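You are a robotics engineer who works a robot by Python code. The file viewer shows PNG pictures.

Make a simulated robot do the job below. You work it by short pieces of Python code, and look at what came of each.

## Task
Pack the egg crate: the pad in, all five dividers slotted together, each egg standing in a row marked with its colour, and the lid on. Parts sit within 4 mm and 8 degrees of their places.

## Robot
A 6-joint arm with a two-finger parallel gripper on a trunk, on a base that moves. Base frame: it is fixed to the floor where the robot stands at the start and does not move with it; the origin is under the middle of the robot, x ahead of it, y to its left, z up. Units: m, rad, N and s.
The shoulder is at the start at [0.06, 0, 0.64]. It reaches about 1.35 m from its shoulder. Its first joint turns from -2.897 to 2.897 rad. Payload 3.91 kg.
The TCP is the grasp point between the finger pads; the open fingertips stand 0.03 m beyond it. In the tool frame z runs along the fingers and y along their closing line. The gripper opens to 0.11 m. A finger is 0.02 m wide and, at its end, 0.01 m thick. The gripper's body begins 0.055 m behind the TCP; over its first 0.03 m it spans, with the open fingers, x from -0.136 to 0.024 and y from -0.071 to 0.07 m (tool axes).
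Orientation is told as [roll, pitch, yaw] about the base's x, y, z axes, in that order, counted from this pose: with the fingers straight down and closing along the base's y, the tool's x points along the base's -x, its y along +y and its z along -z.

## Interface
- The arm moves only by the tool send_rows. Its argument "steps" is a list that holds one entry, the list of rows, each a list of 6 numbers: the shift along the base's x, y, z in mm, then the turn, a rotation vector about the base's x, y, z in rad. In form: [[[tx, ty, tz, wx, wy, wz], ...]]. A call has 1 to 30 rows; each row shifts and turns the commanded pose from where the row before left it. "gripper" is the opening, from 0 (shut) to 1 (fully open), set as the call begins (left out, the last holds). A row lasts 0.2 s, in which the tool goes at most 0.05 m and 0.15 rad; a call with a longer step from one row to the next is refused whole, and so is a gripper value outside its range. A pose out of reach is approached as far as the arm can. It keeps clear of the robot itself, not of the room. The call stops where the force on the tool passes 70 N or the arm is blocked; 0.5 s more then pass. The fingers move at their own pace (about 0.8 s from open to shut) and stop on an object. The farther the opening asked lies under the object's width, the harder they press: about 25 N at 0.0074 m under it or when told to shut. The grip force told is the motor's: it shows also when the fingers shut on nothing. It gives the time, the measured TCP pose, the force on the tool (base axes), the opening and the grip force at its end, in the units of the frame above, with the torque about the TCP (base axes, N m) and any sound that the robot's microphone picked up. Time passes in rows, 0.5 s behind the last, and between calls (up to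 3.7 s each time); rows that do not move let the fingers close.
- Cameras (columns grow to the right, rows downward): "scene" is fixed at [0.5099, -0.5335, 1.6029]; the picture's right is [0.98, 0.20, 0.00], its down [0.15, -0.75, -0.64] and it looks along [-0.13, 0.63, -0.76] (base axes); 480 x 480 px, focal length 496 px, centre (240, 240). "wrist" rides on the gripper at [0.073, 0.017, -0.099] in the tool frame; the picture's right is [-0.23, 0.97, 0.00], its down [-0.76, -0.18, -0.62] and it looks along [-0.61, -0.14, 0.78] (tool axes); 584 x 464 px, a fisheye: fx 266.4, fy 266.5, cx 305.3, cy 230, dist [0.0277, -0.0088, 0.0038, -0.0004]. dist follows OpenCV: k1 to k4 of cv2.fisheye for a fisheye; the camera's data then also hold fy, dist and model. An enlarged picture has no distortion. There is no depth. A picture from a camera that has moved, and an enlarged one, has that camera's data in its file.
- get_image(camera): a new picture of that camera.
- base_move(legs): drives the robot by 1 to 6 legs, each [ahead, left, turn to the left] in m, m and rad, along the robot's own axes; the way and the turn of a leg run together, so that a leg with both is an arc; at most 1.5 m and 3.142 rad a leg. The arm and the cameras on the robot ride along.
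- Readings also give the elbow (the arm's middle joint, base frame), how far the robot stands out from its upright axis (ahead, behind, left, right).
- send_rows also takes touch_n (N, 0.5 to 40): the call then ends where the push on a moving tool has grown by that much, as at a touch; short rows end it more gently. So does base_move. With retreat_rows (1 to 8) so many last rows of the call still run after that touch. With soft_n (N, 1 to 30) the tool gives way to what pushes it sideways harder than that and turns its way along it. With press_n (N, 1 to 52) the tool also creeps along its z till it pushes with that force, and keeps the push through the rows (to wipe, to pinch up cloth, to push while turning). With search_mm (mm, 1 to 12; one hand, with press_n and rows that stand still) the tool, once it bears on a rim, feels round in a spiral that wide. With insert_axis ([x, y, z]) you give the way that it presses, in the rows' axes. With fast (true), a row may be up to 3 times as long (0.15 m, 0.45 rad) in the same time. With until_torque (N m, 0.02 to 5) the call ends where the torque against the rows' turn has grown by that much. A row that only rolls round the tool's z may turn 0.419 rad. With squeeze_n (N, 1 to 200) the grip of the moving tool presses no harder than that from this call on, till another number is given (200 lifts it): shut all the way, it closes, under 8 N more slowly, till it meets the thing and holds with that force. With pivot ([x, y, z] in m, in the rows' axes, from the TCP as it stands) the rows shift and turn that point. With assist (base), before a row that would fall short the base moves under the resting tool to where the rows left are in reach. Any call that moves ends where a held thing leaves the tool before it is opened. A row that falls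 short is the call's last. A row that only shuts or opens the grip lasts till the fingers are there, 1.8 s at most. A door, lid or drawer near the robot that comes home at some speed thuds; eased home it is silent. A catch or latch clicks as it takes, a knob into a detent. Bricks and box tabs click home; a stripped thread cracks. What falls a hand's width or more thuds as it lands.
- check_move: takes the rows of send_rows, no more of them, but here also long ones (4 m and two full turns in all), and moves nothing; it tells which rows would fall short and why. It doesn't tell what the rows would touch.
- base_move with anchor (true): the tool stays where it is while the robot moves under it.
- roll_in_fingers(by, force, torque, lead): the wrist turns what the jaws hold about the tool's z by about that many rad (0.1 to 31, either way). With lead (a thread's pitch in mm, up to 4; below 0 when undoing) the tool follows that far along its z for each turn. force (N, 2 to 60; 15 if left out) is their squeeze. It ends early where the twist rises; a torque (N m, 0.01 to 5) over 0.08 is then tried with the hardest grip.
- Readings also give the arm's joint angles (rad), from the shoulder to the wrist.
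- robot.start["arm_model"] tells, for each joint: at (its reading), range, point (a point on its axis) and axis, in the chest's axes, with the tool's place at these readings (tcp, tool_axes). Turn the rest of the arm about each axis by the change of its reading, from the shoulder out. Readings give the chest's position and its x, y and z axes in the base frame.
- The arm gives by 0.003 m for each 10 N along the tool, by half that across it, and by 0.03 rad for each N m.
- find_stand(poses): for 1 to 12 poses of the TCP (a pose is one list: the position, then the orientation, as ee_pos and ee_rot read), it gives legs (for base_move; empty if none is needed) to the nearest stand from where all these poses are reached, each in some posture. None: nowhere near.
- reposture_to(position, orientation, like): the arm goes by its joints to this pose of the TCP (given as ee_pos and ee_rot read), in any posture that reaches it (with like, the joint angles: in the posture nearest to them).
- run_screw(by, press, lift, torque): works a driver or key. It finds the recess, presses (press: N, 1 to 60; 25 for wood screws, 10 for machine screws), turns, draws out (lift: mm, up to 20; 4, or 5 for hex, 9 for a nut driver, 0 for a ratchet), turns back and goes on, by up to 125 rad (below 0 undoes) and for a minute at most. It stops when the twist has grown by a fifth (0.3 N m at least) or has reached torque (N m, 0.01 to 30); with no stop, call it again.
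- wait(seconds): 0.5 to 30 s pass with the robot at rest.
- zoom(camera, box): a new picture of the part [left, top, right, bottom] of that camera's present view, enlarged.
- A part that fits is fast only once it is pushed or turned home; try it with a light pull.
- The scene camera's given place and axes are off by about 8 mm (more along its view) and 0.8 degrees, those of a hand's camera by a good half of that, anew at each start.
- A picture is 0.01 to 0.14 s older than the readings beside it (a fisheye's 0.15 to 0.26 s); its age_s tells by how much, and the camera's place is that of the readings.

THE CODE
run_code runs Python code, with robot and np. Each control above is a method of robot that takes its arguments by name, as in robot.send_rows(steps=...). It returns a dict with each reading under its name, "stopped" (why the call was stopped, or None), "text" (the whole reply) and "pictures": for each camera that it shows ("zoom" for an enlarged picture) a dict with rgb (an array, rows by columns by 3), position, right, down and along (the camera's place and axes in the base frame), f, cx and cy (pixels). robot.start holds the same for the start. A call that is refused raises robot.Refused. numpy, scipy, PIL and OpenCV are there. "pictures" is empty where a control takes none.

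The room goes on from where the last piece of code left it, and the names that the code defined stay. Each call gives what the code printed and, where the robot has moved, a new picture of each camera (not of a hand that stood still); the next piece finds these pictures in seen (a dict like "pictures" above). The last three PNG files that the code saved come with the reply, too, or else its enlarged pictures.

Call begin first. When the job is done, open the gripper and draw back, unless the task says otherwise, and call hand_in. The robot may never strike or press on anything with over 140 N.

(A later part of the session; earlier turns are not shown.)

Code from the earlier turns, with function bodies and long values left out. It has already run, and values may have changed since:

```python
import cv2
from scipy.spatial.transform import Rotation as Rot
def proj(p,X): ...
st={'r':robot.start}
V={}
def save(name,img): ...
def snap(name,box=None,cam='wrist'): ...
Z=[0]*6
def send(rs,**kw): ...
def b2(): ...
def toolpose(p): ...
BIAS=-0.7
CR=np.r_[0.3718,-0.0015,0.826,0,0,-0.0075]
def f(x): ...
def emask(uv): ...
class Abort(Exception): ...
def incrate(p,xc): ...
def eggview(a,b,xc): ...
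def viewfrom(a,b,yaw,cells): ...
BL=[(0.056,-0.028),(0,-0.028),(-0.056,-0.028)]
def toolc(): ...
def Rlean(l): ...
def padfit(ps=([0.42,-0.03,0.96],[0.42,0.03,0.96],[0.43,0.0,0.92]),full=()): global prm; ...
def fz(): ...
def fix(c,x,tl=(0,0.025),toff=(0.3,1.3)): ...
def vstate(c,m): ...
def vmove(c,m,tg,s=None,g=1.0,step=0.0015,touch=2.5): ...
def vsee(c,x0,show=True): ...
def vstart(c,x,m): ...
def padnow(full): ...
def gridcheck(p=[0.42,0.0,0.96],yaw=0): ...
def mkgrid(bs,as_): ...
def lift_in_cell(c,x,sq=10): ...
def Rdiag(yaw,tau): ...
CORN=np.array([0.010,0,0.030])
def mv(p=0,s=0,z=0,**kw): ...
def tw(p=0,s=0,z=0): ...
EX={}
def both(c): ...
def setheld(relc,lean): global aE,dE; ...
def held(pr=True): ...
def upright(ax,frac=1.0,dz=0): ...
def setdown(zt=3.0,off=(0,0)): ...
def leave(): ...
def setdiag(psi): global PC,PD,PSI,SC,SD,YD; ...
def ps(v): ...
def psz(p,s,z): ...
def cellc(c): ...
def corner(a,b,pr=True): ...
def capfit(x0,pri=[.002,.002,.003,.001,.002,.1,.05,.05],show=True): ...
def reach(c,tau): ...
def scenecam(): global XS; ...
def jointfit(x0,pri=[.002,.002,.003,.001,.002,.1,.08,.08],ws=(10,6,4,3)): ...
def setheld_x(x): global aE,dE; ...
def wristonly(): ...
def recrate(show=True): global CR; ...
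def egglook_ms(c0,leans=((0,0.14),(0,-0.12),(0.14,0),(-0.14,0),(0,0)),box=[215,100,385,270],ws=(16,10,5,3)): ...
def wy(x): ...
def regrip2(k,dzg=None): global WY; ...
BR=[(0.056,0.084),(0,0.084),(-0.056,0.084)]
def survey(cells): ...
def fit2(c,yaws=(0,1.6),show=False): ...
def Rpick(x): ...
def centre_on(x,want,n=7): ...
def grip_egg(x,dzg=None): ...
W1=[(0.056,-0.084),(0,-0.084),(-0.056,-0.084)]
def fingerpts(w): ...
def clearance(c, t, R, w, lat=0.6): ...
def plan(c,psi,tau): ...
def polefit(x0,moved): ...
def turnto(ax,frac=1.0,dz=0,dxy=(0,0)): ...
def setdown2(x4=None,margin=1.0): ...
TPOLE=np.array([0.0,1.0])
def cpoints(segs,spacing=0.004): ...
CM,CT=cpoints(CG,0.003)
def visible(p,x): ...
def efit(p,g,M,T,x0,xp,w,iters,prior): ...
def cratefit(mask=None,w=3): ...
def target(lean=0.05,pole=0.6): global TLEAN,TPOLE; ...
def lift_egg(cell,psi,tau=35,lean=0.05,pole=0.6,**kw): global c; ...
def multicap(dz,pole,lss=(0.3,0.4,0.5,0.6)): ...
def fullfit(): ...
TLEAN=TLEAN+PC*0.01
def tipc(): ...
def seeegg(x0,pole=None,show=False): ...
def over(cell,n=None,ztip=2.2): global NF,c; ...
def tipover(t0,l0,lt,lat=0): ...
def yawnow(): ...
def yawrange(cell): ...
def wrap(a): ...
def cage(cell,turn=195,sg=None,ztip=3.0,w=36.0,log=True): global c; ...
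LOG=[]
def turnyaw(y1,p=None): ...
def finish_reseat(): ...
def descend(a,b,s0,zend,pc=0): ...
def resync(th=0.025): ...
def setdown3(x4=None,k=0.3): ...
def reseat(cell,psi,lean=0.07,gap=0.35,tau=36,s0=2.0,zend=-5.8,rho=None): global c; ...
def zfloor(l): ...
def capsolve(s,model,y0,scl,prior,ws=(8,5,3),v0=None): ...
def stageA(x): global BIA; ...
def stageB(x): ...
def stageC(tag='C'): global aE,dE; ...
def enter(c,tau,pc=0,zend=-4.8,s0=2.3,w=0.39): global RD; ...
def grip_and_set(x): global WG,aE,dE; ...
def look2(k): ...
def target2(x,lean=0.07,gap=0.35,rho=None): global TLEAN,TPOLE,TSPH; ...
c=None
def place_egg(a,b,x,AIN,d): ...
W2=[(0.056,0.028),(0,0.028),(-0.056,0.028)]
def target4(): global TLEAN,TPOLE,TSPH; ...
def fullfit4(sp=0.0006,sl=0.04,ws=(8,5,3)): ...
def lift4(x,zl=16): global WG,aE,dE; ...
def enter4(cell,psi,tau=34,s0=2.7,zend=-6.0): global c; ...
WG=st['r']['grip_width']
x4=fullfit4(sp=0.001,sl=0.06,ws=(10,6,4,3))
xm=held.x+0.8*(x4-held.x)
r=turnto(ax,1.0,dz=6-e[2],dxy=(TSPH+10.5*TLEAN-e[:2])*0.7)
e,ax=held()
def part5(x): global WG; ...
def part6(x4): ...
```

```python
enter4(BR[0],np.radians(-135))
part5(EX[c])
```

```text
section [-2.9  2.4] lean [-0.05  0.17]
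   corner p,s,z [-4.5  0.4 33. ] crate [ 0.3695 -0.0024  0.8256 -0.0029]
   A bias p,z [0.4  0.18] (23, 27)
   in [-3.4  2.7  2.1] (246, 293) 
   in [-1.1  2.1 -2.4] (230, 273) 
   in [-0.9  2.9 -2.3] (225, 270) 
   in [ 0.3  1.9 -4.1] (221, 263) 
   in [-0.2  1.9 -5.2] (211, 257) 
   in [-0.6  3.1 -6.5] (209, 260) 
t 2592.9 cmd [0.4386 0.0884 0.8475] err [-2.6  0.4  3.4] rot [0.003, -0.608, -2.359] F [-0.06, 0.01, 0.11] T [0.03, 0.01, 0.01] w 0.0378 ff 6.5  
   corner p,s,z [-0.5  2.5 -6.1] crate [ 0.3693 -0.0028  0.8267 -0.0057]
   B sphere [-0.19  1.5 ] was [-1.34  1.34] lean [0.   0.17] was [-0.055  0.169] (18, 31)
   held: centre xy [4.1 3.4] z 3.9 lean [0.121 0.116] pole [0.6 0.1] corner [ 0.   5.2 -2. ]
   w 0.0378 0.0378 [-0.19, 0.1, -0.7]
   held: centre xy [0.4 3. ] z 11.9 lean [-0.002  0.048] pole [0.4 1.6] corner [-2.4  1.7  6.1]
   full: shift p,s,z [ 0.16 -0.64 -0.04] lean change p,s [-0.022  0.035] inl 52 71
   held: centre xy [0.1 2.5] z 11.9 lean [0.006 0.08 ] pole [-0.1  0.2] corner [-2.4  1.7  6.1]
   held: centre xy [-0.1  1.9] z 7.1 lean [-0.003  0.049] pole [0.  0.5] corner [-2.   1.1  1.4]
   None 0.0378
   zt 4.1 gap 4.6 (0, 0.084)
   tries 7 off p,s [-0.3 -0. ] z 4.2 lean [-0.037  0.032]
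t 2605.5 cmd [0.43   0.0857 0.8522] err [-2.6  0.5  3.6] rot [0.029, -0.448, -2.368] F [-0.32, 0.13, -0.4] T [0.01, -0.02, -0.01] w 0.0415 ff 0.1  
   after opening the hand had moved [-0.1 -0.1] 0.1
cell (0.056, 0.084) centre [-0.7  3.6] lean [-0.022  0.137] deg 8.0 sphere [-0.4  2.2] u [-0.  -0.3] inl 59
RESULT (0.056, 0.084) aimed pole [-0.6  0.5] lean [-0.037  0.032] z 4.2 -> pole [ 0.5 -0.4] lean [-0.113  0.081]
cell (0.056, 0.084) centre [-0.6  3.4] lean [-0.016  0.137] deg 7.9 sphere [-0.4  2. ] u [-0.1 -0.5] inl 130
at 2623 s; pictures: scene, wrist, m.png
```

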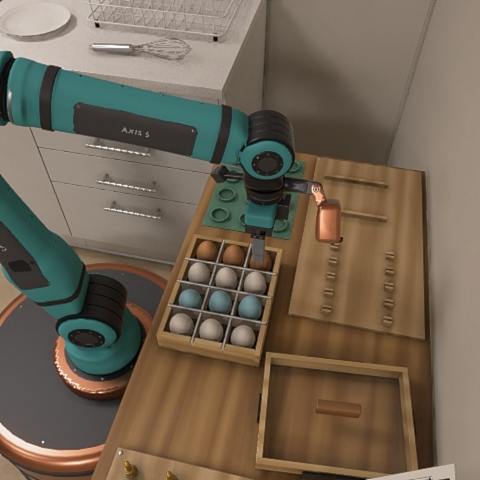

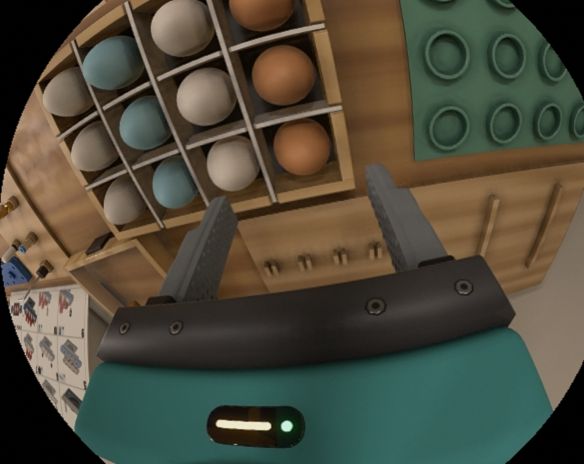

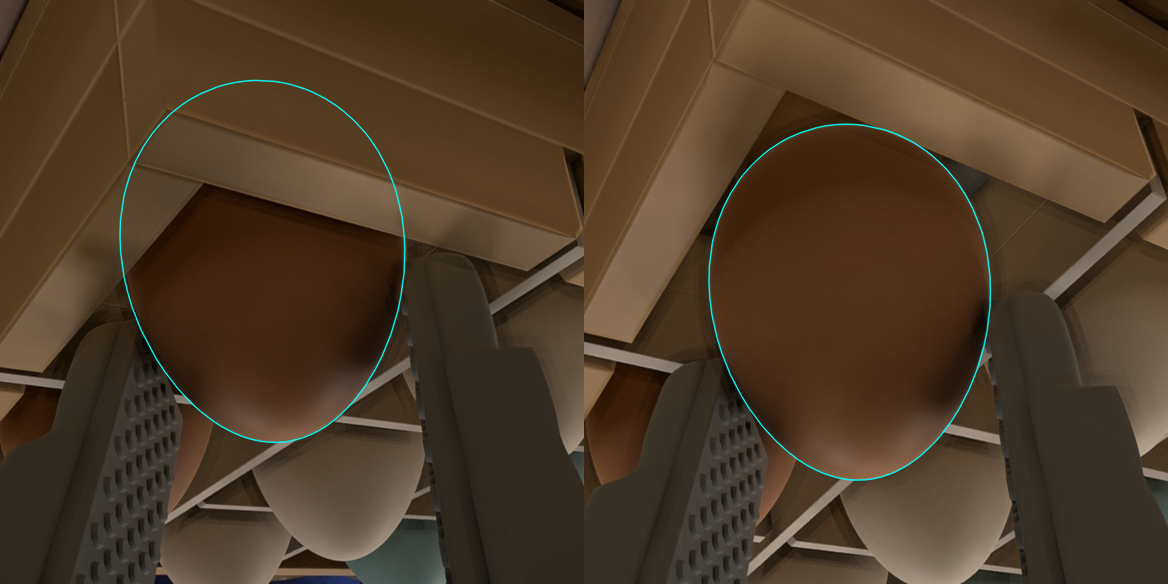

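```python
OLD={k:v.copy() for k,v in EX.items()}
ALL=BR+W2+BL+W1
survey([k for k in ALL if k!=BR[0]])
for k in ALL:
    x=EX[k];o=OLD[k];print(k,np.round((x[:2]-k)*1000,1),round(np.degrees(np.hypot(*o[6:])),1),'->',round(np.degrees(np.hypot(*x[6:])),1),np.round(x[6:]-o[6:],3))
```

```text
cell (0, 0.084) centre [-0.   3.9] lean [-0.003  0.161] deg 9.2 sphere [0.  2.2] u [ 0.1 -0.7] inl 60
cell (-0.056, 0.084) centre [0.9 3.3] lean [0.056 0.127] deg 8.0 sphere [0.4 2. ] u [-0.7 -0.3] inl 57
cell (0.056, 0.028) centre [-1.   3.7] lean [-0.02   0.155] deg 8.9 sphere [-0.8  2.1] u [-0.5 -0.7] inl 61
cell (0, 0.028) centre [-1.8  2.5] lean [-0.045  0.051] deg 3.9 sphere [-1.3  2. ] u [-0.5  1.1] inl 62
cell (-0.056, 0.028) centre [-0.8  3. ] lean [-0.032  0.093] deg 5.6 sphere [-0.5  2. ] u [0.1 0.4] inl 64
cell (0.056, -0.028) centre [0.4 4. ] lean [0.011 0.162] deg 9.3 sphere [0.3 2.3] u [ 0.1 -0.6] inl 65
cell (0, -0.028) centre [-0.8  3.1] lean [-0.055  0.069] deg 5.1 sphere [-0.2  2.4] u [0.8 1.1] inl 66
cell (-0.056, -0.028) centre [-1.5 -4. ] lean [-0.033 -0.144] deg 8.5 sphere [-1.2 -2.5] u [-0.6  0.1] inl 64
cell (0.056, -0.084) centre [ 0.4 -3. ] lean [ 0.066 -0.113] deg 7.5 sphere [-0.3 -1.8] u [-1.5  0.2] inl 65
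cell (0, -0.084) centre [-2.5 -3. ] lean [-0.025 -0.077] deg 4.6 sphere [-2.2 -2.2] u [-1.8 -0.8] inl 62
cell (-0.056, -0.084) centre [-2.5 -2.8] lean [-0.083 -0.124] deg 8.5 sphere [-1.6 -1.5] u [-0.1  0.7] inl 67
(0.056, 0.084) [-1.5  3.1] 7.9 -> 7.9 [0. 0.]
(0, 0.084) [-0.9  3.3] 9.3 -> 9.2 [-0.009 -0.001]
(-0.056, 0.084) [0.1 2.4] 8.7 -> 8.0 [-0.009 -0.011]
(0.056, 0.028) [-1.6  3.4] 8.4 -> 8.9 [0.   0.01]
(0, 0.028) [-2.4  1.9] 3.7 -> 3.9 [-0.004  0.001]
(-0.056, 0.028) [-1.4  2.1] 5.4 -> 5.6 [-0.002  0.004]
(0.056, -0.028) [0.1 3.7] 8.9 -> 9.3 [0.011 0.006]
(0, -0.028) [-1.1  2.5] 6.1 -> 5.1 [ 0.01  -0.014]
(-0.056, -0.028) [-1.8 -4.9] 8.5 -> 8.5 [ 0.01  -0.002]
(0.056, -0.084) [ 0.4 -3.3] 7.1 -> 7.5 [ 0.012 -0.001]
(0, -0.084) [-2.4 -3.6] 4.7 -> 4.6 [ 0.01  -0.002]
(-0.056, -0.084) [-2.5 -3.8] 8.3 -> 8.5 [-0.001 -0.005]
at 2649 s; pictures: scene, wrist, 3451_zoom.png, 3454_zoom.png, 3457_zoom.png
```

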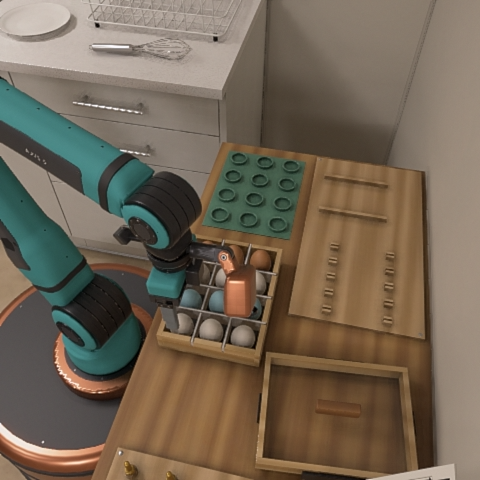

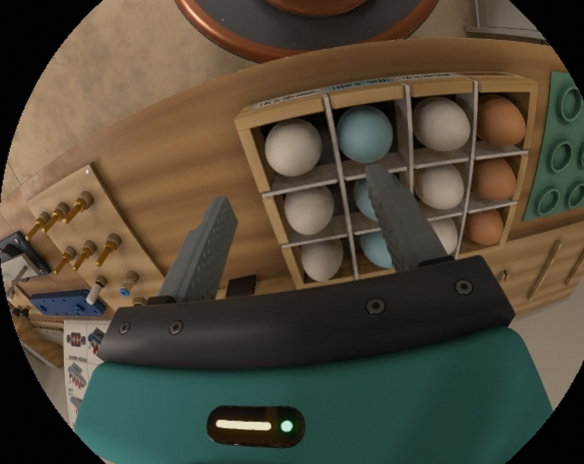

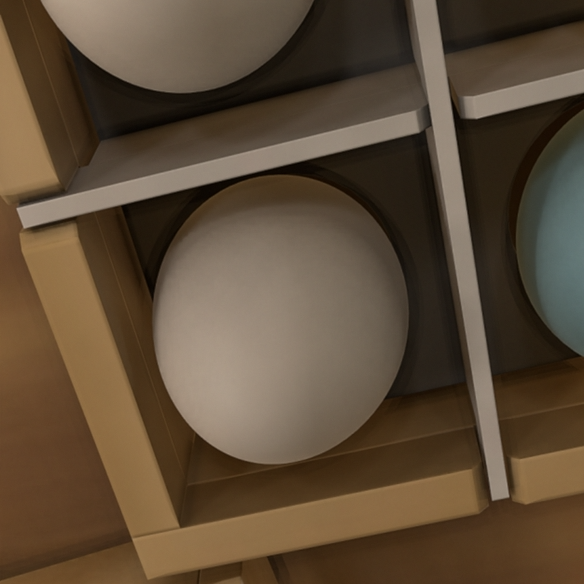

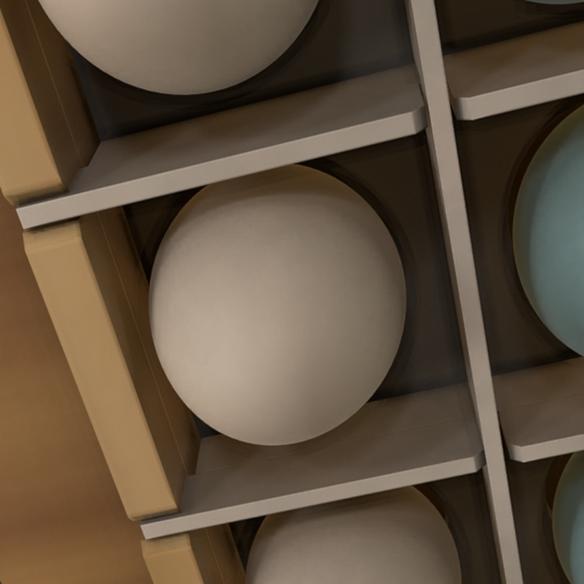

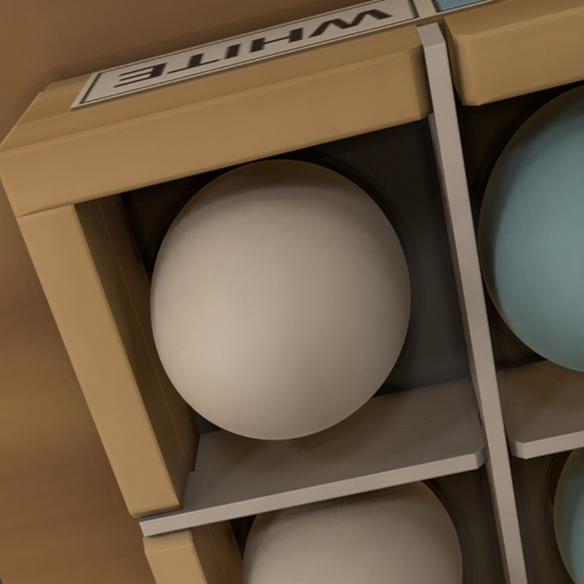

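```python
def rs5(k,psi):
    enter4(k,np.radians(psi));part5(EX[c])
rs5(BL[0],-45)
```

```text
section [2.9 3.5] lean [0.12 0.11]
   corner p,s,z [-2.4  5.  34.1] crate [ 0.3703 -0.0039  0.8263 -0.0021]
   A bias p,z [0.03 0.58] (24, 29)
   in [2.3 2.9 2.1] (335, 361) 
   in [ 0.4  3.  -2.3] (306, 336) 
   in [ 0.6  2.6 -4.3] (289, 319) 
   in [-0.   2.7 -5.2] (282, 311) 
   in [ 1.   2.6 -6.5] (261, 311) STOP
t 2665.5 cmd [ 0.4228 -0.0225  0.8511] err [-3.8  0.2  0.1] rot [0.0, -0.604, -0.789] F [0.0, -0.09, 0.01] T [-0.02, 0.02, 0.0] w 0.0376 ff 6.8  
   corner p,s,z [ 1.3  3.1 -6.2] crate [ 0.37   -0.0043  0.827  -0.0031]
   B sphere [1.23 1.32] was [1.71 1.18] lean [0.085 0.116] was [0.122 0.107] (23, 31)
   held: centre xy [-0.5  3. ] z 4.6 lean [-0.021  0.141] pole [ 0.1 -1. ] corner [ 1.2  2.3 -1.8]
   w 0.0376 0.0376 [-0.01, 0.19, -0.91]
   held: centre xy [-0.   2.7] z 11.7 lean [0.001 0.05 ] pole [-0.1  1.3] corner [1.2 1.5 5.2]
   full: shift p,s,z [ 0.19  0.03 -0.06] lean change p,s [-0.012 -0.023] inl 44 59
   held: centre xy [0.1 2.8] z 11.6 lean [0.007 0.031] pole [-0.1  1.9] corner [1.2 1.5 5.2]
   held: centre xy [0.3 2.6] z 5.9 lean [-0.003  0.045] pole [0.4 1.3] corner [ 1.2  1.2 -0.6]
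   None 0.0376
   zt 2.7 gap 10.4 (0.056, -0.084)
   tries 6 off p,s [0.1 0.2] z 3.1 lean [0.03  0.034]
t 2677.0 cmd [ 0.424  -0.0272  0.8547] err [-4.4  1.5 -1. ] rot [0.053, -0.54, -0.815] F [0.06, 0.1, 0.09] T [-0.02, 0.0, 0.03] w 0.0415 ff 0.0  
   after opening the hand had moved [-0.6  0.2] 0.3
cell (0.056, -0.028) centre [-0.6  3.5] lean [-0.013  0.107] deg 6.2 sphere [-0.5  2.4] u [-0.2  0.5] inl 68
RESULT (0.056, -0.028) aimed pole [0.7 0.5] lean [0.03  0.034] z 3.1 -> pole [0.  0.2] lean [0.067 0.085]
cell (0.056, -0.028) centre [-0.5  3.3] lean [-0.012  0.105] deg 6.0 sphere [-0.3  2.2] u [-0.1  0.3] inl 138
at 2693 s; pictures: scene, wrist, m.png
```

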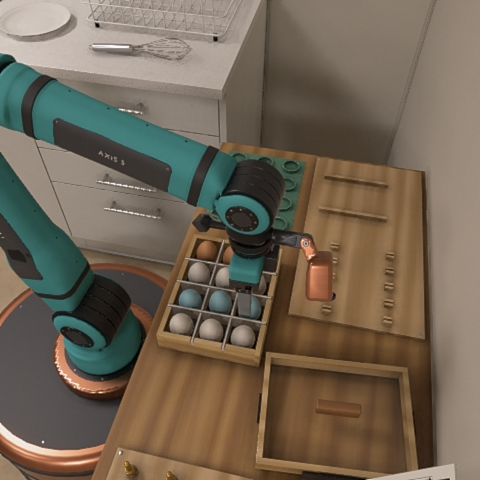

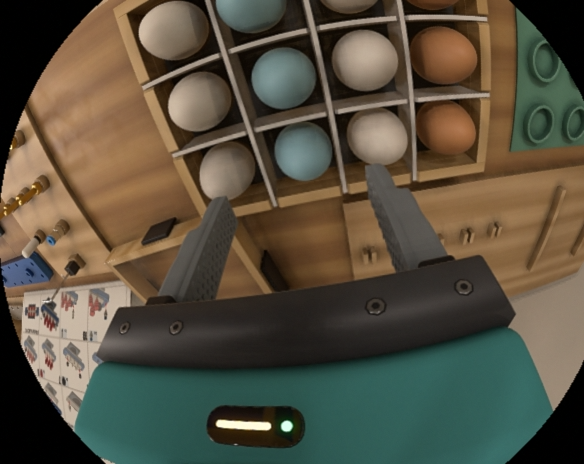

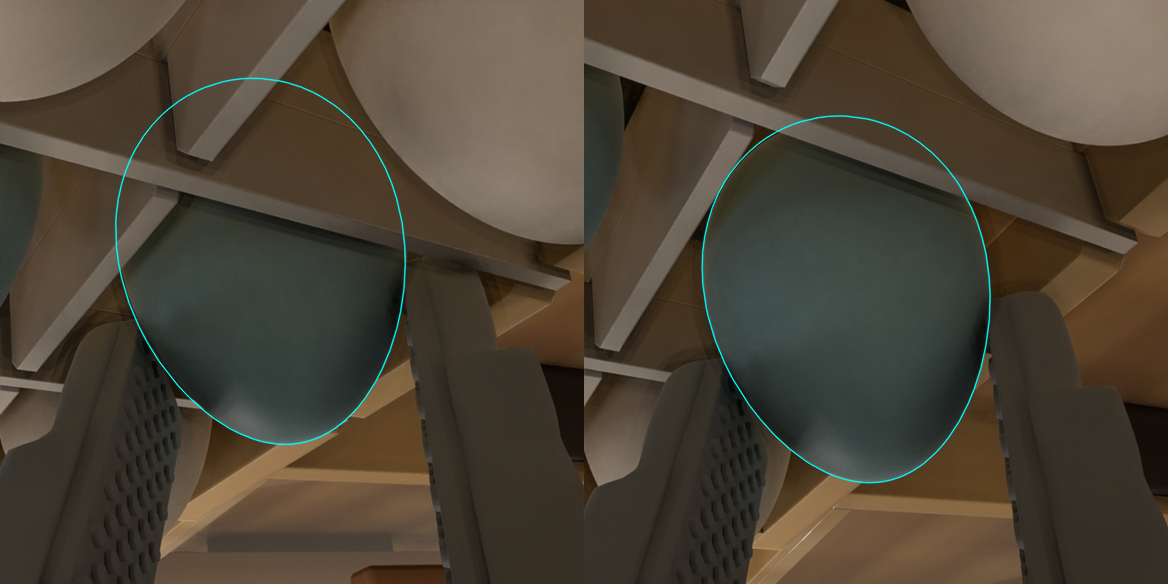

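```python
YLEAN=0.04
rs5(W2[0],-45)
```

```text
section [1.3 4.6] lean [0.1  0.12]
   corner p,s,z [-2.8  6.  30.9] crate [ 0.3704 -0.0043  0.8257 -0.0026]
   A bias p,z [-0.    0.54] (25, 31)
   in [1.  2.4 1.8] (340, 422) 
   in [ 1.   2.7 -2.2] (339, 404) 
   in [ 0.   2.7 -2.7] (328, 397) 
   in [-0.9  2.7 -4.4] (315, 391) 
   in [ 0.2  3.1 -6.5] (306, 375) 
t 2711.3 cmd [0.4232 0.0328 0.8505] err [-5.   1.8 -0.1] rot [-0.003, -0.605, -0.79] F [-0.67, -0.37, 1.63] T [-0.03, 0.03, -0.01] w 0.0386 ff 4.4  
   corner p,s,z [ 0.5  3.5 -6.5] crate [ 0.3693 -0.0037  0.8263 -0.0041]
   B sphere [0.91 1.68] was [0.74 1.74] lean [0.097 0.138] was [0.095 0.124] (24, 31)
   held: centre xy [-0.6  3.2] z 5.6 lean [-0.03   0.165] pole [ 0.3 -1.5] corner [ 0.7  2.3 -1. ]
   w 0.0386 0.0386 [-0.42, 0.08, -0.75]
   held: centre xy [-1.2  1.8] z 12.6 lean [-0.007  0.038] pole [-1.   0.8] corner [-1.   1.5  5.9]
   full: shift p,s,z [ 0.07 -0.27 -0.17] lean change p,s [-0.007 -0.005] inl 49 67
   held: centre xy [-1.   1.7] z 12.5 lean [-0.008  0.031] pole [-0.8  0.8] corner [-1.   1.5  5.9]
   held: centre xy [-0.3  1.8] z 5.5 lean [-0.001  0.043] pole [-0.3  0.6] corner [-0.4  1.  -1.1]
   None 0.0386
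   zt 4.7 gap 2.9 (0.056, -0.028)
   tries 1 off p,s [0.3 0. ] z 4.4 lean [0.03  0.032]
t 2718.5 cmd [0.4259 0.0281 0.8557] err [-5.4 -0.4 -0.7] rot [0.068, -0.495, -0.825] F [0.39, -0.35, -0.22] T [0.03, -0.03, 0.06] w 0.0426 ff 0.0  
   after opening the hand had moved [-0.5  0.1] 0.2
cell (0.056, 0.028) centre [ 2.2 -1. ] lean [ 0.098 -0.091] deg 7.7 sphere [ 1.2 -0. ] u [-0.6  1.6] inl 71
RESULT (0.056, 0.028) aimed pole [0.9 0.4] lean [0.03  0.032] z 4.4 -> pole [0.6 1.3] lean [ 0.005 -0.133]
cell (0.056, 0.028) centre [ 2.3 -1.3] lean [ 0.092 -0.086] deg 7.2 sphere [ 1.3 -0.4] u [-0.3  1.2] inl 143
at 2734 s; pictures: scene, wrist, m.png
```

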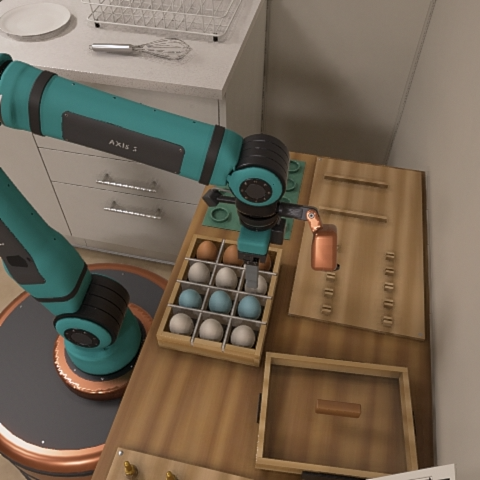

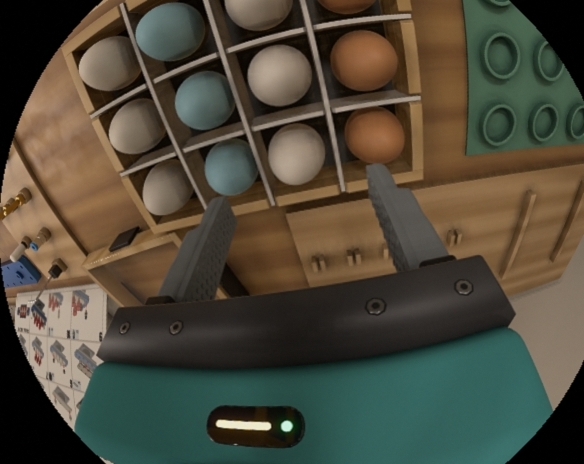

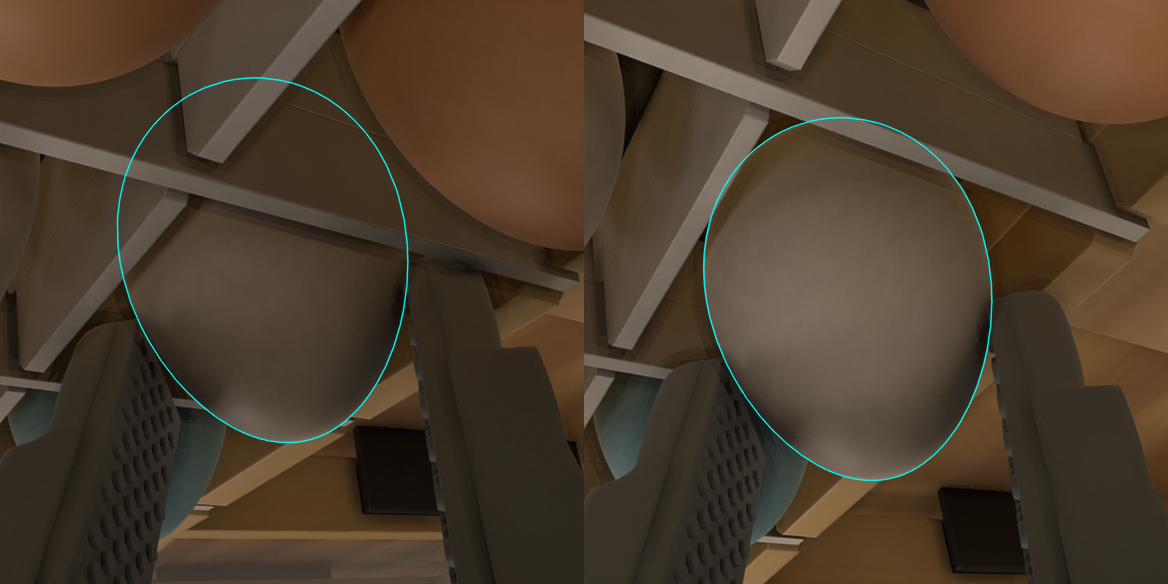

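```python
YLEAN=0.05
rs5(BR[1],-45)
```

```text
section [1.8 3.1] lean [0.11 0.12]
   corner p,s,z [-3.   7.  31.5] crate [ 0.3708 -0.004   0.8246 -0.0016]
   A bias p,z [0.12 0.79] (29, 30)
   in [1.3 4.  1.7] (279, 362) 
   in [ 0.6  2.8 -3.2] (269, 341) 
   in [-0.1  2.  -4.8] (257, 330) 
   in [-0.6  2.1 -5.5] (245, 331) 
t 2751.0 cmd [0.3678 0.0885 0.8502] err [-4.3  1.8  0.3] rot [-0.001, -0.605, -0.789] F [-0.15, 0.03, 0.06] T [0.0, -0.01, 0.0] w 0.038 ff 4.8  
   corner p,s,z [-0.4  2.2 -6.1] crate [ 0.3707 -0.0047  0.8256 -0.0013]
   B sphere [0.55 1.53] was [1.44 1.28] lean [0.067 0.122] was [0.112 0.116] (21, 29)
   held: centre xy [-1.   3.7] z 5.1 lean [-0.038  0.133] pole [ 0.1 -0.1] corner [ 0.5  2.8 -1.5]
   w 0.038 0.038 [0.07, 0.25, -0.71]
   held: centre xy [0.4 2. ] z 11.5 lean [-0.001  0.048] pole [0.4 0.6] corner [0.1 0.4 4.8]
   full: shift p,s,z [-0.19 -0.51 -0.06] lean change p,s [0.023 0.016] inl 44 61
   held: centre xy [0.6 1.6] z 11.4 lean [0.003 0.071] pole [ 0.5 -0.5] corner [0.1 0.4 4.7]
   held: centre xy [-0.2  1.4] z 6.0 lean [0.    0.052] pole [-0.2 -0.1] corner [-0.6  0.7 -0.7]
   None 0.038
   zt 3.8 gap 3.7 (0, 0.028)
   tries 2 off p,s [0.  0.1] z 4.4 lean [0.037 0.037]
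t 2758.7 cmd [0.3695 0.0845 0.8542] err [-5.3  0.5 -0. ] rot [0.055, -0.507, -0.817] F [-0.01, -0.16, -0.13] T [0.0, 0.02, 0.02] w 0.0421 ff 0.1  
   after opening the hand had moved [-0.5  0. ] 0.3
cell (0, 0.084) centre [-0.3  3.2] lean [-0.003  0.097] deg 5.6 sphere [-0.3  2.2] u [-0.2  0.5] inl 52
RESULT (0, 0.084) aimed pole [0.5 0.4] lean [0.037 0.037] z 4.4 -> pole [0.  0.2] lean [0.066 0.071]
cell (0, 0.084) centre [-0.2  2.9] lean [0.004 0.107] deg 6.1 sphere [-0.2  1.8] u [-0.3 -0.1] inl 119
at 2774 s; pictures: scene, wrist, m.png
```

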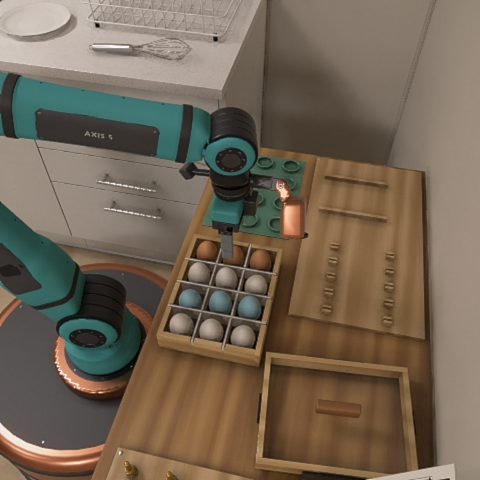

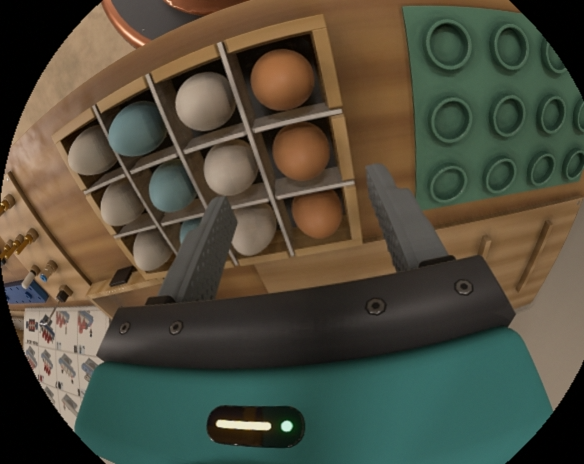

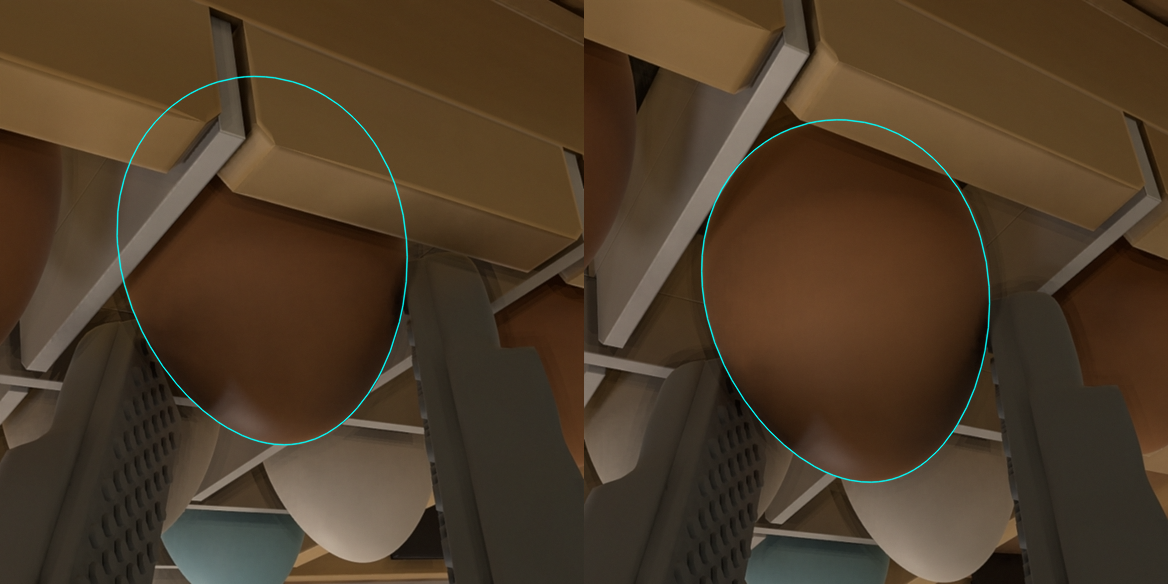

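```python
rs5(BL[2],45)
```

```text
section [-3.  5.] lean [-0.08  0.13]
   corner p,s,z [ 2.2  6.1 30.4] crate [ 0.371  -0.0039  0.826  -0.0035]
   A bias p,z [-0.58  0.3 ] (23, 25)
   in [-2.6  3.4  2.5] (292, 348) 
   in [-0.9  2.7 -1.4] (276, 334) 
   in [-0.1  2.6 -4.5] (245, 317) 
   in [ 0.2  2.1 -4.9] (254, 313) 
   in [-0.1  2.4 -5.6] (246, 304) 
t 2793.4 cmd [ 0.31   -0.0406  0.8501] err [-4.6  1.2  0.2] rot [0.001, -0.605, 0.783] F [-0.13, -0.11, 0.07] T [-0.03, -0.02, -0.02] w 0.0367 ff 6.7  
   corner p,s,z [-0.   2.8 -5.9] crate [ 0.3698 -0.0041  0.8256 -0.0031]
   B sphere [0.77 1.81] was [-1.22  2.75] lean [0.018 0.186] was [-0.079  0.125] (27, 32)
   held: centre xy [-3.9 -3.2] z 4.5 lean [-0.144 -0.118] pole [0.2 0.2] corner [ 0.2  4.6 -1.2]
   w 0.0367 0.0367 [-0.01, 0.03, -0.35]
   held: centre xy [-1.8  0.5] z 12.0 lean [0.    0.053] pole [-1.8 -1. ] corner [ 1.4 -0.4  5.8]
   full: shift p,s,z [0.31 0.6  0.57] lean change p,s [-0.026  0.02 ] inl 48 58
   held: centre xy [-2.3  0.4] z 12.4 lean [0.003 0.027] pole [-2.4 -0.4] corner [ 1.4 -0.4  5.8]
   held: centre xy [-0.1  1.4] z 6.8 lean [-0.     0.047] pole [-0.1  0.1] corner [ 0.7 -2.7  0.2]
   None 0.0367
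   zt 7.3 gap 2.1 (-0.056, 0.028)
   tries 2 off p,s [-0.   0.1] z 6.4 lean [ 0.034 -0.033]
t 2802.3 cmd [ 0.3193 -0.0282  0.8573] err [-5.9  1.1  0.6] rot [-0.035, -0.368, 0.791] F [0.29, -0.21, 0.16] T [-0.01, 0.0, 0.0] w 0.0397 ff 0.2  
   after opening the hand had moved [ 0.2 -0.3] -0.4
cell (-0.056, -0.028) centre [-0.4  3.8] lean [0.022 0.118] deg 6.9 sphere [-0.6  2.6] u [-1.   0.5] inl 67
RESULT (-0.056, -0.028) aimed pole [ 0.3 -0.4] lean [ 0.034 -0.033] z 6.4 -> pole [0.8 0.5] lean [ 0.068 -0.098]
cell (-0.056, -0.028) centre [-0.1  3.6] lean [0.022 0.119] deg 7.0 sphere [-0.4  2.3] u [-0.8  0.2] inl 141
at 2818 s; pictures: scene, wrist, m.png
```

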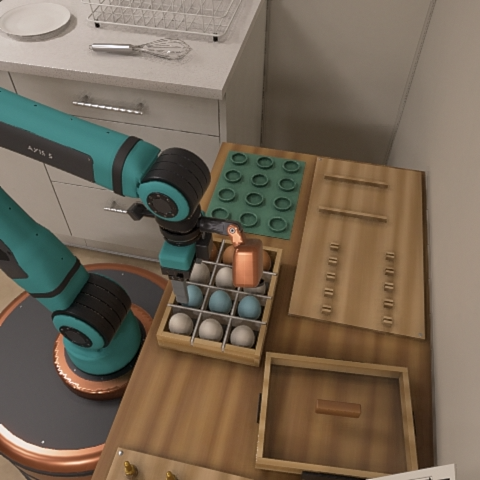

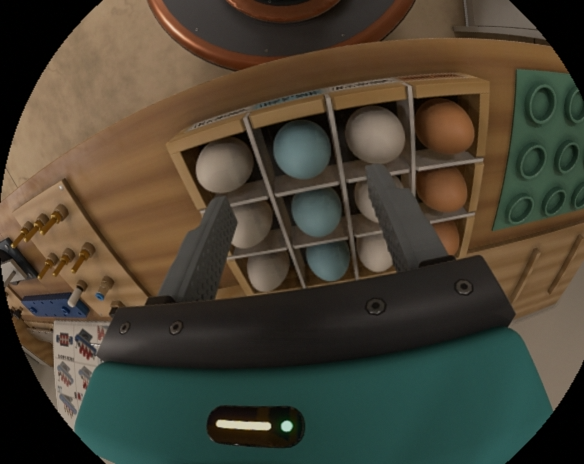

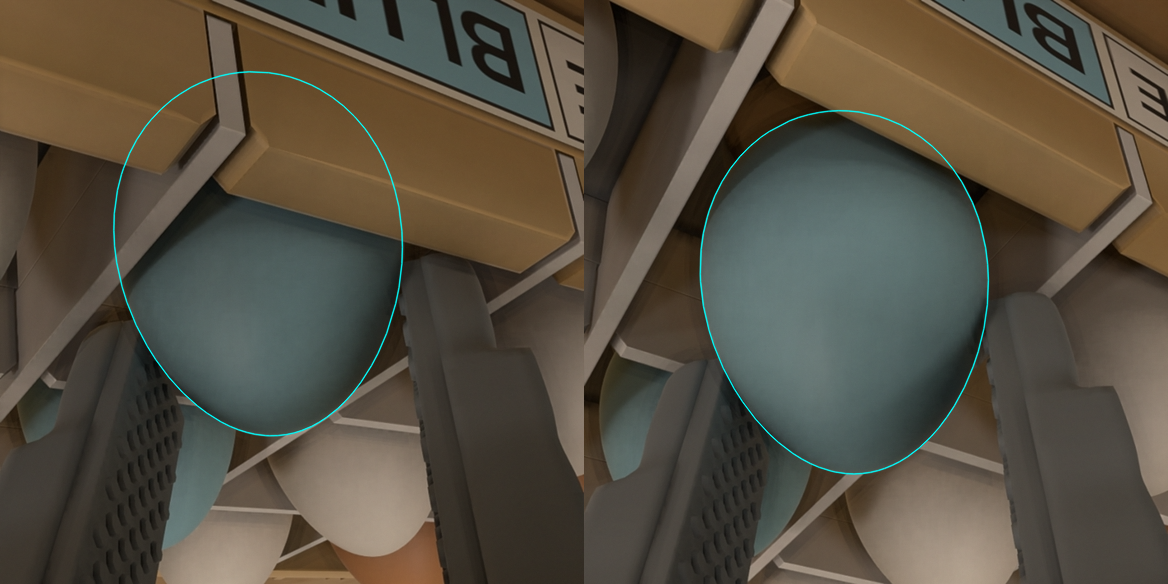

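```python
rs5(W1[2],45)
```

```text
section [-1.   4.3] lean [-0.03  0.15]
   corner p,s,z [ 3.6  6.3 30.5] crate [ 0.372  -0.0038  0.8268 -0.0046]
   A bias p,z [0.76 0.03] (24, 32)
   in [-0.8  2.5  2.1] (195, 261) 
   in [ 0.6  3.2 -1.9] (179, 244) 
   in [-0.1  2.3 -3.3] (176, 245) 
   in [ 1.2  2.6 -5.4] (165, 230) 
   in [ 0.4  2.7 -6. ] (165, 226) 
t 2837.1 cmd [ 0.3103 -0.0972  0.8504] err [-5.2  1.6  0.2] rot [0.003, -0.607, 0.779] F [0.36, -0.35, 1.28] T [-0.01, -0.04, 0.01] w 0.0377 ff 6.0  
   corner p,s,z [ 0.   2.6 -5.7] crate [ 0.3717 -0.0037  0.8262 -0.0068]
   B sphere [0.07 2.4 ] was [-0.22  2.38] lean [-0.008  0.149] was [-0.029  0.146] (14, 30)
   held: centre xy [-12.6  -4.2] z 5.9 lean [-0.104 -0.104] pole [-9.7 -1.3] corner [ 5.  11.6  0.5]
   w 0.0377 0.0377 [0.32, 0.09, -0.4]
   held: centre xy [-0.1  1.7] z 11.7 lean [-0.001  0.049] pole [-0.1  0.3] corner [ 0.5 -2.2  6. ]
   full: shift p,s,z [-0.04  0.29  0.48] lean change p,s [0.016 0.06 ] inl 53 64
   held: centre xy [-0.3  1.4] z 12.1 lean [-0.045  0.025] pole [1.  0.7] corner [ 0.5 -2.2  6.1]
   held: centre xy [0.5 1.8] z 6.0 lean [0.    0.045] pole [0.5 0.5] corner [ 0.1 -3.2 -0.2]
   None 0.0377
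   zt 6.2 gap 0.4 (0, -0.084)
   tries 4 off p,s [-0.1  0.2] z 6.1 lean [ 0.031 -0.033]
t 2847.6 cmd [ 0.3185 -0.0866  0.8572] err [-4.4  2.7  1.9] rot [-0.024, -0.379, 0.793] F [-0.16, 0.42, -0.08] T [-0.02, 0.0, -0.01] w 0.0415 ff 0.1  
   after opening the hand had moved [ 0.1 -0.6] 0.2
cell (-0.056, -0.084) centre [0.2 2.8] lean [0.011 0.074] deg 4.3 sphere [0.1 2.1] u [-0.1  0.7] inl 67
RESULT (-0.056, -0.084) aimed pole [ 0.3 -0.3] lean [ 0.031 -0.033] z 6.1 -> pole [ 0.3 -0.3] lean [ 0.044 -0.06 ]
cell (-0.056, -0.084) centre [1.  2.9] lean [0.001 0.069] deg 4.0 sphere [0.9 2.2] u [0.9 1. ] inl 137
at 2863 s; pictures: scene, wrist, m.png
```

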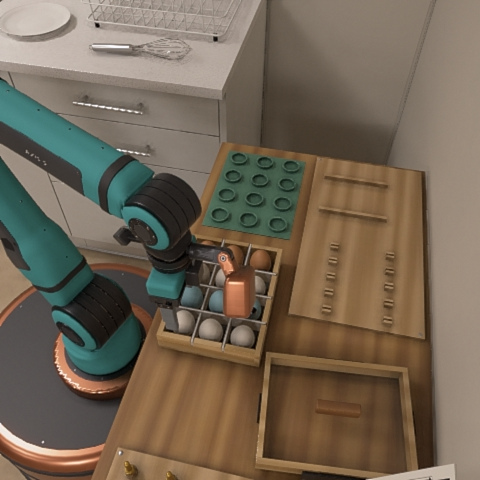

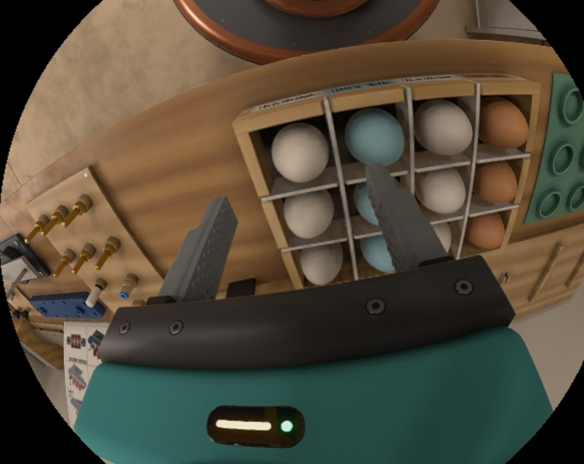

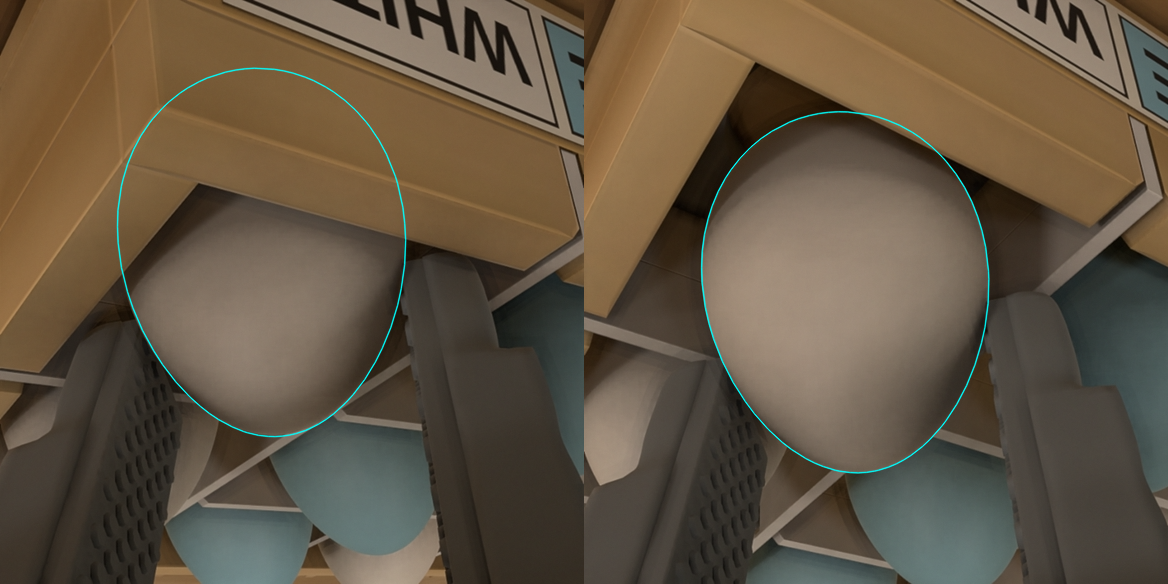

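```python
def corner(a,b,pr=True):
    xc=cratefit(w=4)
    if np.abs(xc[:2]-[0.3705,-0.004]).max()>0.0055:
        print('   (crate fit jumped',np.round(xc[:2],4),')');xc=cratefit(w=3)
        if np.abs(xc[:2]-[0.3705,-0.004]).max()>0.0055: xc=corner.xc
    t,Rt=toolpose(V['al'])
    cc=t+Rt@(CORN+[0,BIAS*0.001,0])
    e=(Rot.from_euler('xyz',xc[3:]).inv().apply(cc-xc[:3])-[a,b,0])*1000
    q=np.r_[ps(e),e[2]]
    if pr: print('   corner p,s,z',np.round(q,1),'crate',xc[[0,1,2,5]])
    corner.xc=xc;corner.c=np.array([a,b,0])+e/1000
    return q
look2(W1[1])
rs5(W1[1],45)
```

```text
cell (0, -0.084) centre [-3.3 -3.1] lean [-0.052 -0.063] deg 4.7 sphere [-2.8 -2.4] u [-1.8 -1.3] inl 122
section [0.1 4.9] lean [-0.01  0.08]
   corner p,s,z [ 2.6  6.9 31.7] crate [ 0.3701 -0.0035  0.8267 -0.0056]
   A bias p,z [-0.2   1.22] (21, 30)
   in [-0.6  3.1  1.7] (221, 297) 
   in [-0.8  1.  -3.2] (211, 288) 
   in [ 1.1  2.1 -5. ] (201, 274) 
   in [ 0.7  2.9 -4.7] (188, 267) 
   in [-0.3  2.7 -5.7] (197, 268) 
t 2890.1 cmd [ 0.3658 -0.0965  0.85  ] err [-4.2  0.5  0.9] rot [0.001, -0.605, 0.788] F [0.1, -0.17, 0.11] T [0.0, -0.03, -0.01] w 0.0376 ff 6.1  
   corner p,s,z [-0.3  2.4 -6.2] crate [ 0.3713 -0.0041  0.8268 -0.002 ]
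   B sphere [0.05 3.81] was [-0.05  3.8 ] lean [-0.016  0.113] was [-0.007  0.081] (26, 32)
   held: centre xy [-4.3 -4.2] z 5.3 lean [-0.068 -0.092] pole [-2.4 -1.6] corner [-0.6  4.  -1.8]
   w 0.0376 0.0376 [-0.37, -0.25, -0.58]
   held: centre xy [-0.3 -0.1] z 11.8 lean [0.009 0.046] pole [-0.6 -1.4] corner [-0.3 -2.1  4.2]
   full: shift p,s,z [-0.11 -0.88 -0.55] lean change p,s [-0.01  -0.012] inl 54 65
   held: centre xy [0.2 0.4] z 11.3 lean [0.023 0.048] pole [-0.4 -1. ] corner [-0.4 -2.2  4.1]
   held: centre xy [0.6 3. ] z 6.0 lean [0.001 0.053] pole [0.6 1.5] corner [ 1.3 -4.2 -1.1]
   None 0.0376
   zt 8.4 gap 3.2 (0, -0.028)
   tries 19 off p,s [0.5 0.4] z 9.3 lean [ 0.045 -0.035]
t 2914.6 cmd [ 0.3713 -0.0852  0.8579] err [-4.3  1.1  0.9] rot [-0.068, -0.463, 0.817] F [0.15, 0.12, 0.04] T [0.04, -0.04, 0.02] w 0.0414 ff 0.0  
   after opening the hand had moved [-0.6 -2.2] -1.9
cell (0, -0.084) centre [-0.8 -4.5] lean [-0.04  -0.227] deg 13.2 sphere [-0.4 -2.1] u [0.3 1.9] inl 65
RESULT (0, -0.084) aimed pole [ 0.6 -0.1] lean [ 0.045 -0.035] z 9.3 -> pole [ 0.9 -1.4] lean [-0.132  0.189]
cell (0, -0.084) centre [-0.8 -4.7] lean [-0.041 -0.226] deg 13.2 sphere [-0.4 -2.3] u [0.4 1.8] inl 132
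at 2930 s; pictures: scene, wrist, m.png
```

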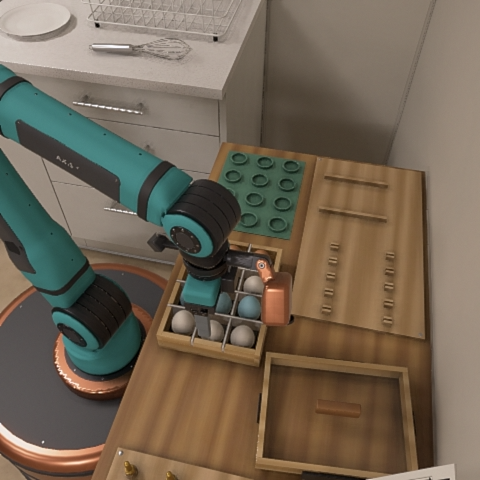

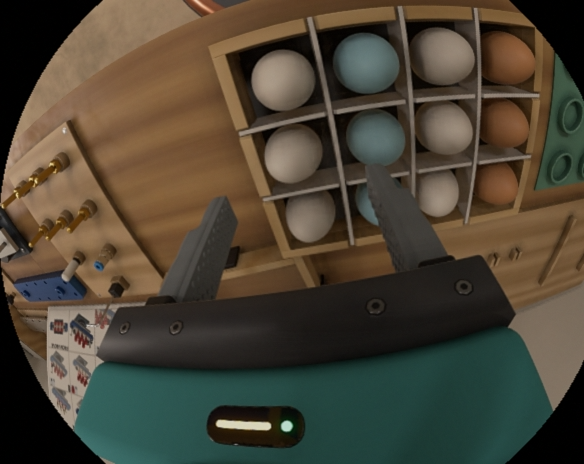

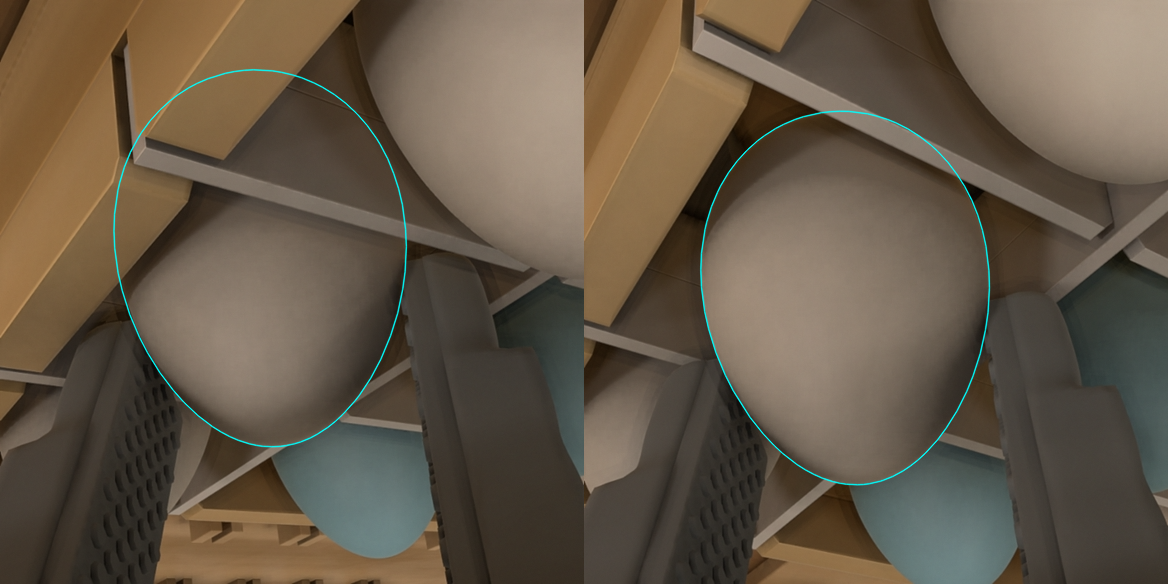

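```python
print(CR)
def cratefit(mask=None,w=3):
    s=snap('al');g=cv2.GaussianBlur(s['rgb'].astype(np.float32),(0,0),0.6)
    vis=visible(s,CR);M,T=CM[vis],CT[vis];pr=np.array([0.003,0.003,0.002,0.003,0.003,0.003])
    gg=cv2.GaussianBlur(g,(0,0),0.7);mag=np.sqrt((cv2.Sobel(gg,cv2.CV_32F,1,0)**2+cv2.Sobel(gg,cv2.CV_32F,0,1)**2).sum(-1));mag=np.minimum(mag,60)
    P0=Rot.from_euler('xyz',CR[3:]).apply(M)+CR[:3];uv=proj(s,P0)
    ok=emask(uv)&(uv[:,0]>15)&(uv[:,0]<569)&(uv[:,1]>15)&(uv[:,1]<449);P0=P0[ok];uv=uv[ok]
    J=np.stack([(proj(s,P0+e*0.001)-uv) for e in np.eye(3)],-1)
    gr=np.array(np.meshgrid(np.arange(-3.5,3.6,0.5),np.arange(-3.5,3.6,0.5),np.arange(-2,2.1,0.5))).reshape(3,-1).T
    U=uv[None]+np.einsum('nij,gj->gni',J,gr)
    sc=cv2.remap(mag,(U[...,0]-0.5).astype(np.float32),(U[...,1]-0.5).astype(np.float32),cv2.INTER_LINEAR).mean(1)
    x0=CR.copy();x0[:3]+=gr[sc.argmax()]*0.001;starts=[x0,CR.copy(),cratefit_last.copy()]
    far=np.linalg.norm(gr-gr[sc.argmax()],axis=1)>1.6;x1=CR.copy();x1[:3]+=gr[far][sc[far].argmax()]*0.001;starts.append(x1)
    res=[efit(s,g,M,T,x_,CR,2.5,4,pr) for x_ in starts]
    x,ni,n=max(res,key=lambda r:r[1]-3*np.linalg.norm(r[0][:3]-CR[:3])*1000)
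    cratefit.all=[(np.round((r[0][:3]-CR[:3])*1000,1).tolist(),int(r[1])) for r in res]
    cratefit_last[:]=x;cratefit.q=(int(ni),int(n));return x
cratefit_last=CR.copy()
import time;t0=time.time();print(cratefit(),cratefit.all,time.time()-t0)
```

```text
[ 0.3701 -0.0041  0.826   0.      0.     -0.0043]
[ 0.3709 -0.0039  0.8264  0.0019 -0.0002 -0.0038] [([0.8, 0.2, 0.4], 577), ([0.8, 0.2, 0.4], 574), ([0.8, 0.2, 0.4], 574), ([0.8, 0.2, 0.4], 579)] 2.3730826377868652
at 2930 s; pictures: none, as the robot has not moved
```

```python
rs5(W1[1],45)
```

```text
section [-3.4  4.8] lean [-0.13  0.19]
   corner p,s,z [-0.3  7.3 30.7] crate [ 0.3713 -0.0038  0.826  -0.004 ]
   A bias p,z [-0.12  1.22] (25, 30)
   in [-2.8  2.7  2.2] (242, 313) 
   in [-0.8  2.1 -2.9] (200, 276) 
   in [-0.6  2.5 -4.9] (201, 267) 
   in [-1.7  2.6 -5.3] (197, 261) STOP
t 2946.8 cmd [ 0.3654 -0.0961  0.8491] err [-3.3  0.5  1.3] rot [0.003, -0.606, 0.78] F [-0.47, 0.03, 1.55] T [0.04, 0.0, 0.0] w 0.0371 ff 6.1  
   corner p,s,z [-1.5  2.5 -5.2] crate [ 0.3702 -0.0058  0.8254 -0.0022]
   B sphere [-0.56  1.87] was [-1.66  2.04] lean [-0.067  0.238] was [-0.131  0.189] (18, 28)
   held: centre xy [-3.2 -4.7] z 4.7 lean [-0.12  -0.212] pole [0.2 1.4] corner [-1.8  4.3 -0.9]
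   w 0.0371 0.0372 [-0.23, -0.05, -0.68]
   held: centre xy [0.3 1.2] z 10.8 lean [0.007 0.057] pole [ 0.1 -0.5] corner [ 0.2 -3.5  4.6]
   full: shift p,s,z [-0.01  0.05 -0.35] lean change p,s [-0.018 -0.029] inl 50 58
   held: centre xy [0.2 1.1] z 10.7 lean [0.034 0.064] pole [-0.7 -0.7] corner [ 0.2 -3.4  4.7]
   held: centre xy [0.7 1.6] z 7.9 lean [-0.007  0.046] pole [0.9 0.3] corner [ 0.3 -3.9  2.1]
   stopped in row 5: the force on the tool changed by as much as was asked; the commanded pose now lies on the row's line, as far along as the tool got 0.0372
Traceback (most recent call last):
  File "code216", line 1, in <module>
    rs5(W1[1],45)
    ~~~^^^^^^^^^^
  File "code209", line 2, in rs5
    enter4(k,np.radians(psi));part5(EX[c])
                              ~~~~~^^^^^^^
  File "code206", line 16, in part5
    part6(x4)
    ~~~~~^^^^
  File "code206", line 21, in part6
    if r['stopped']: raise Abort('touch in lowering')
                     ^^^^^^^^^^^^^^^^^^^^^^^^^^^^^^^^
Abort: touch in lowering
at 2954 s; pictures: scene, wrist, m.png
```

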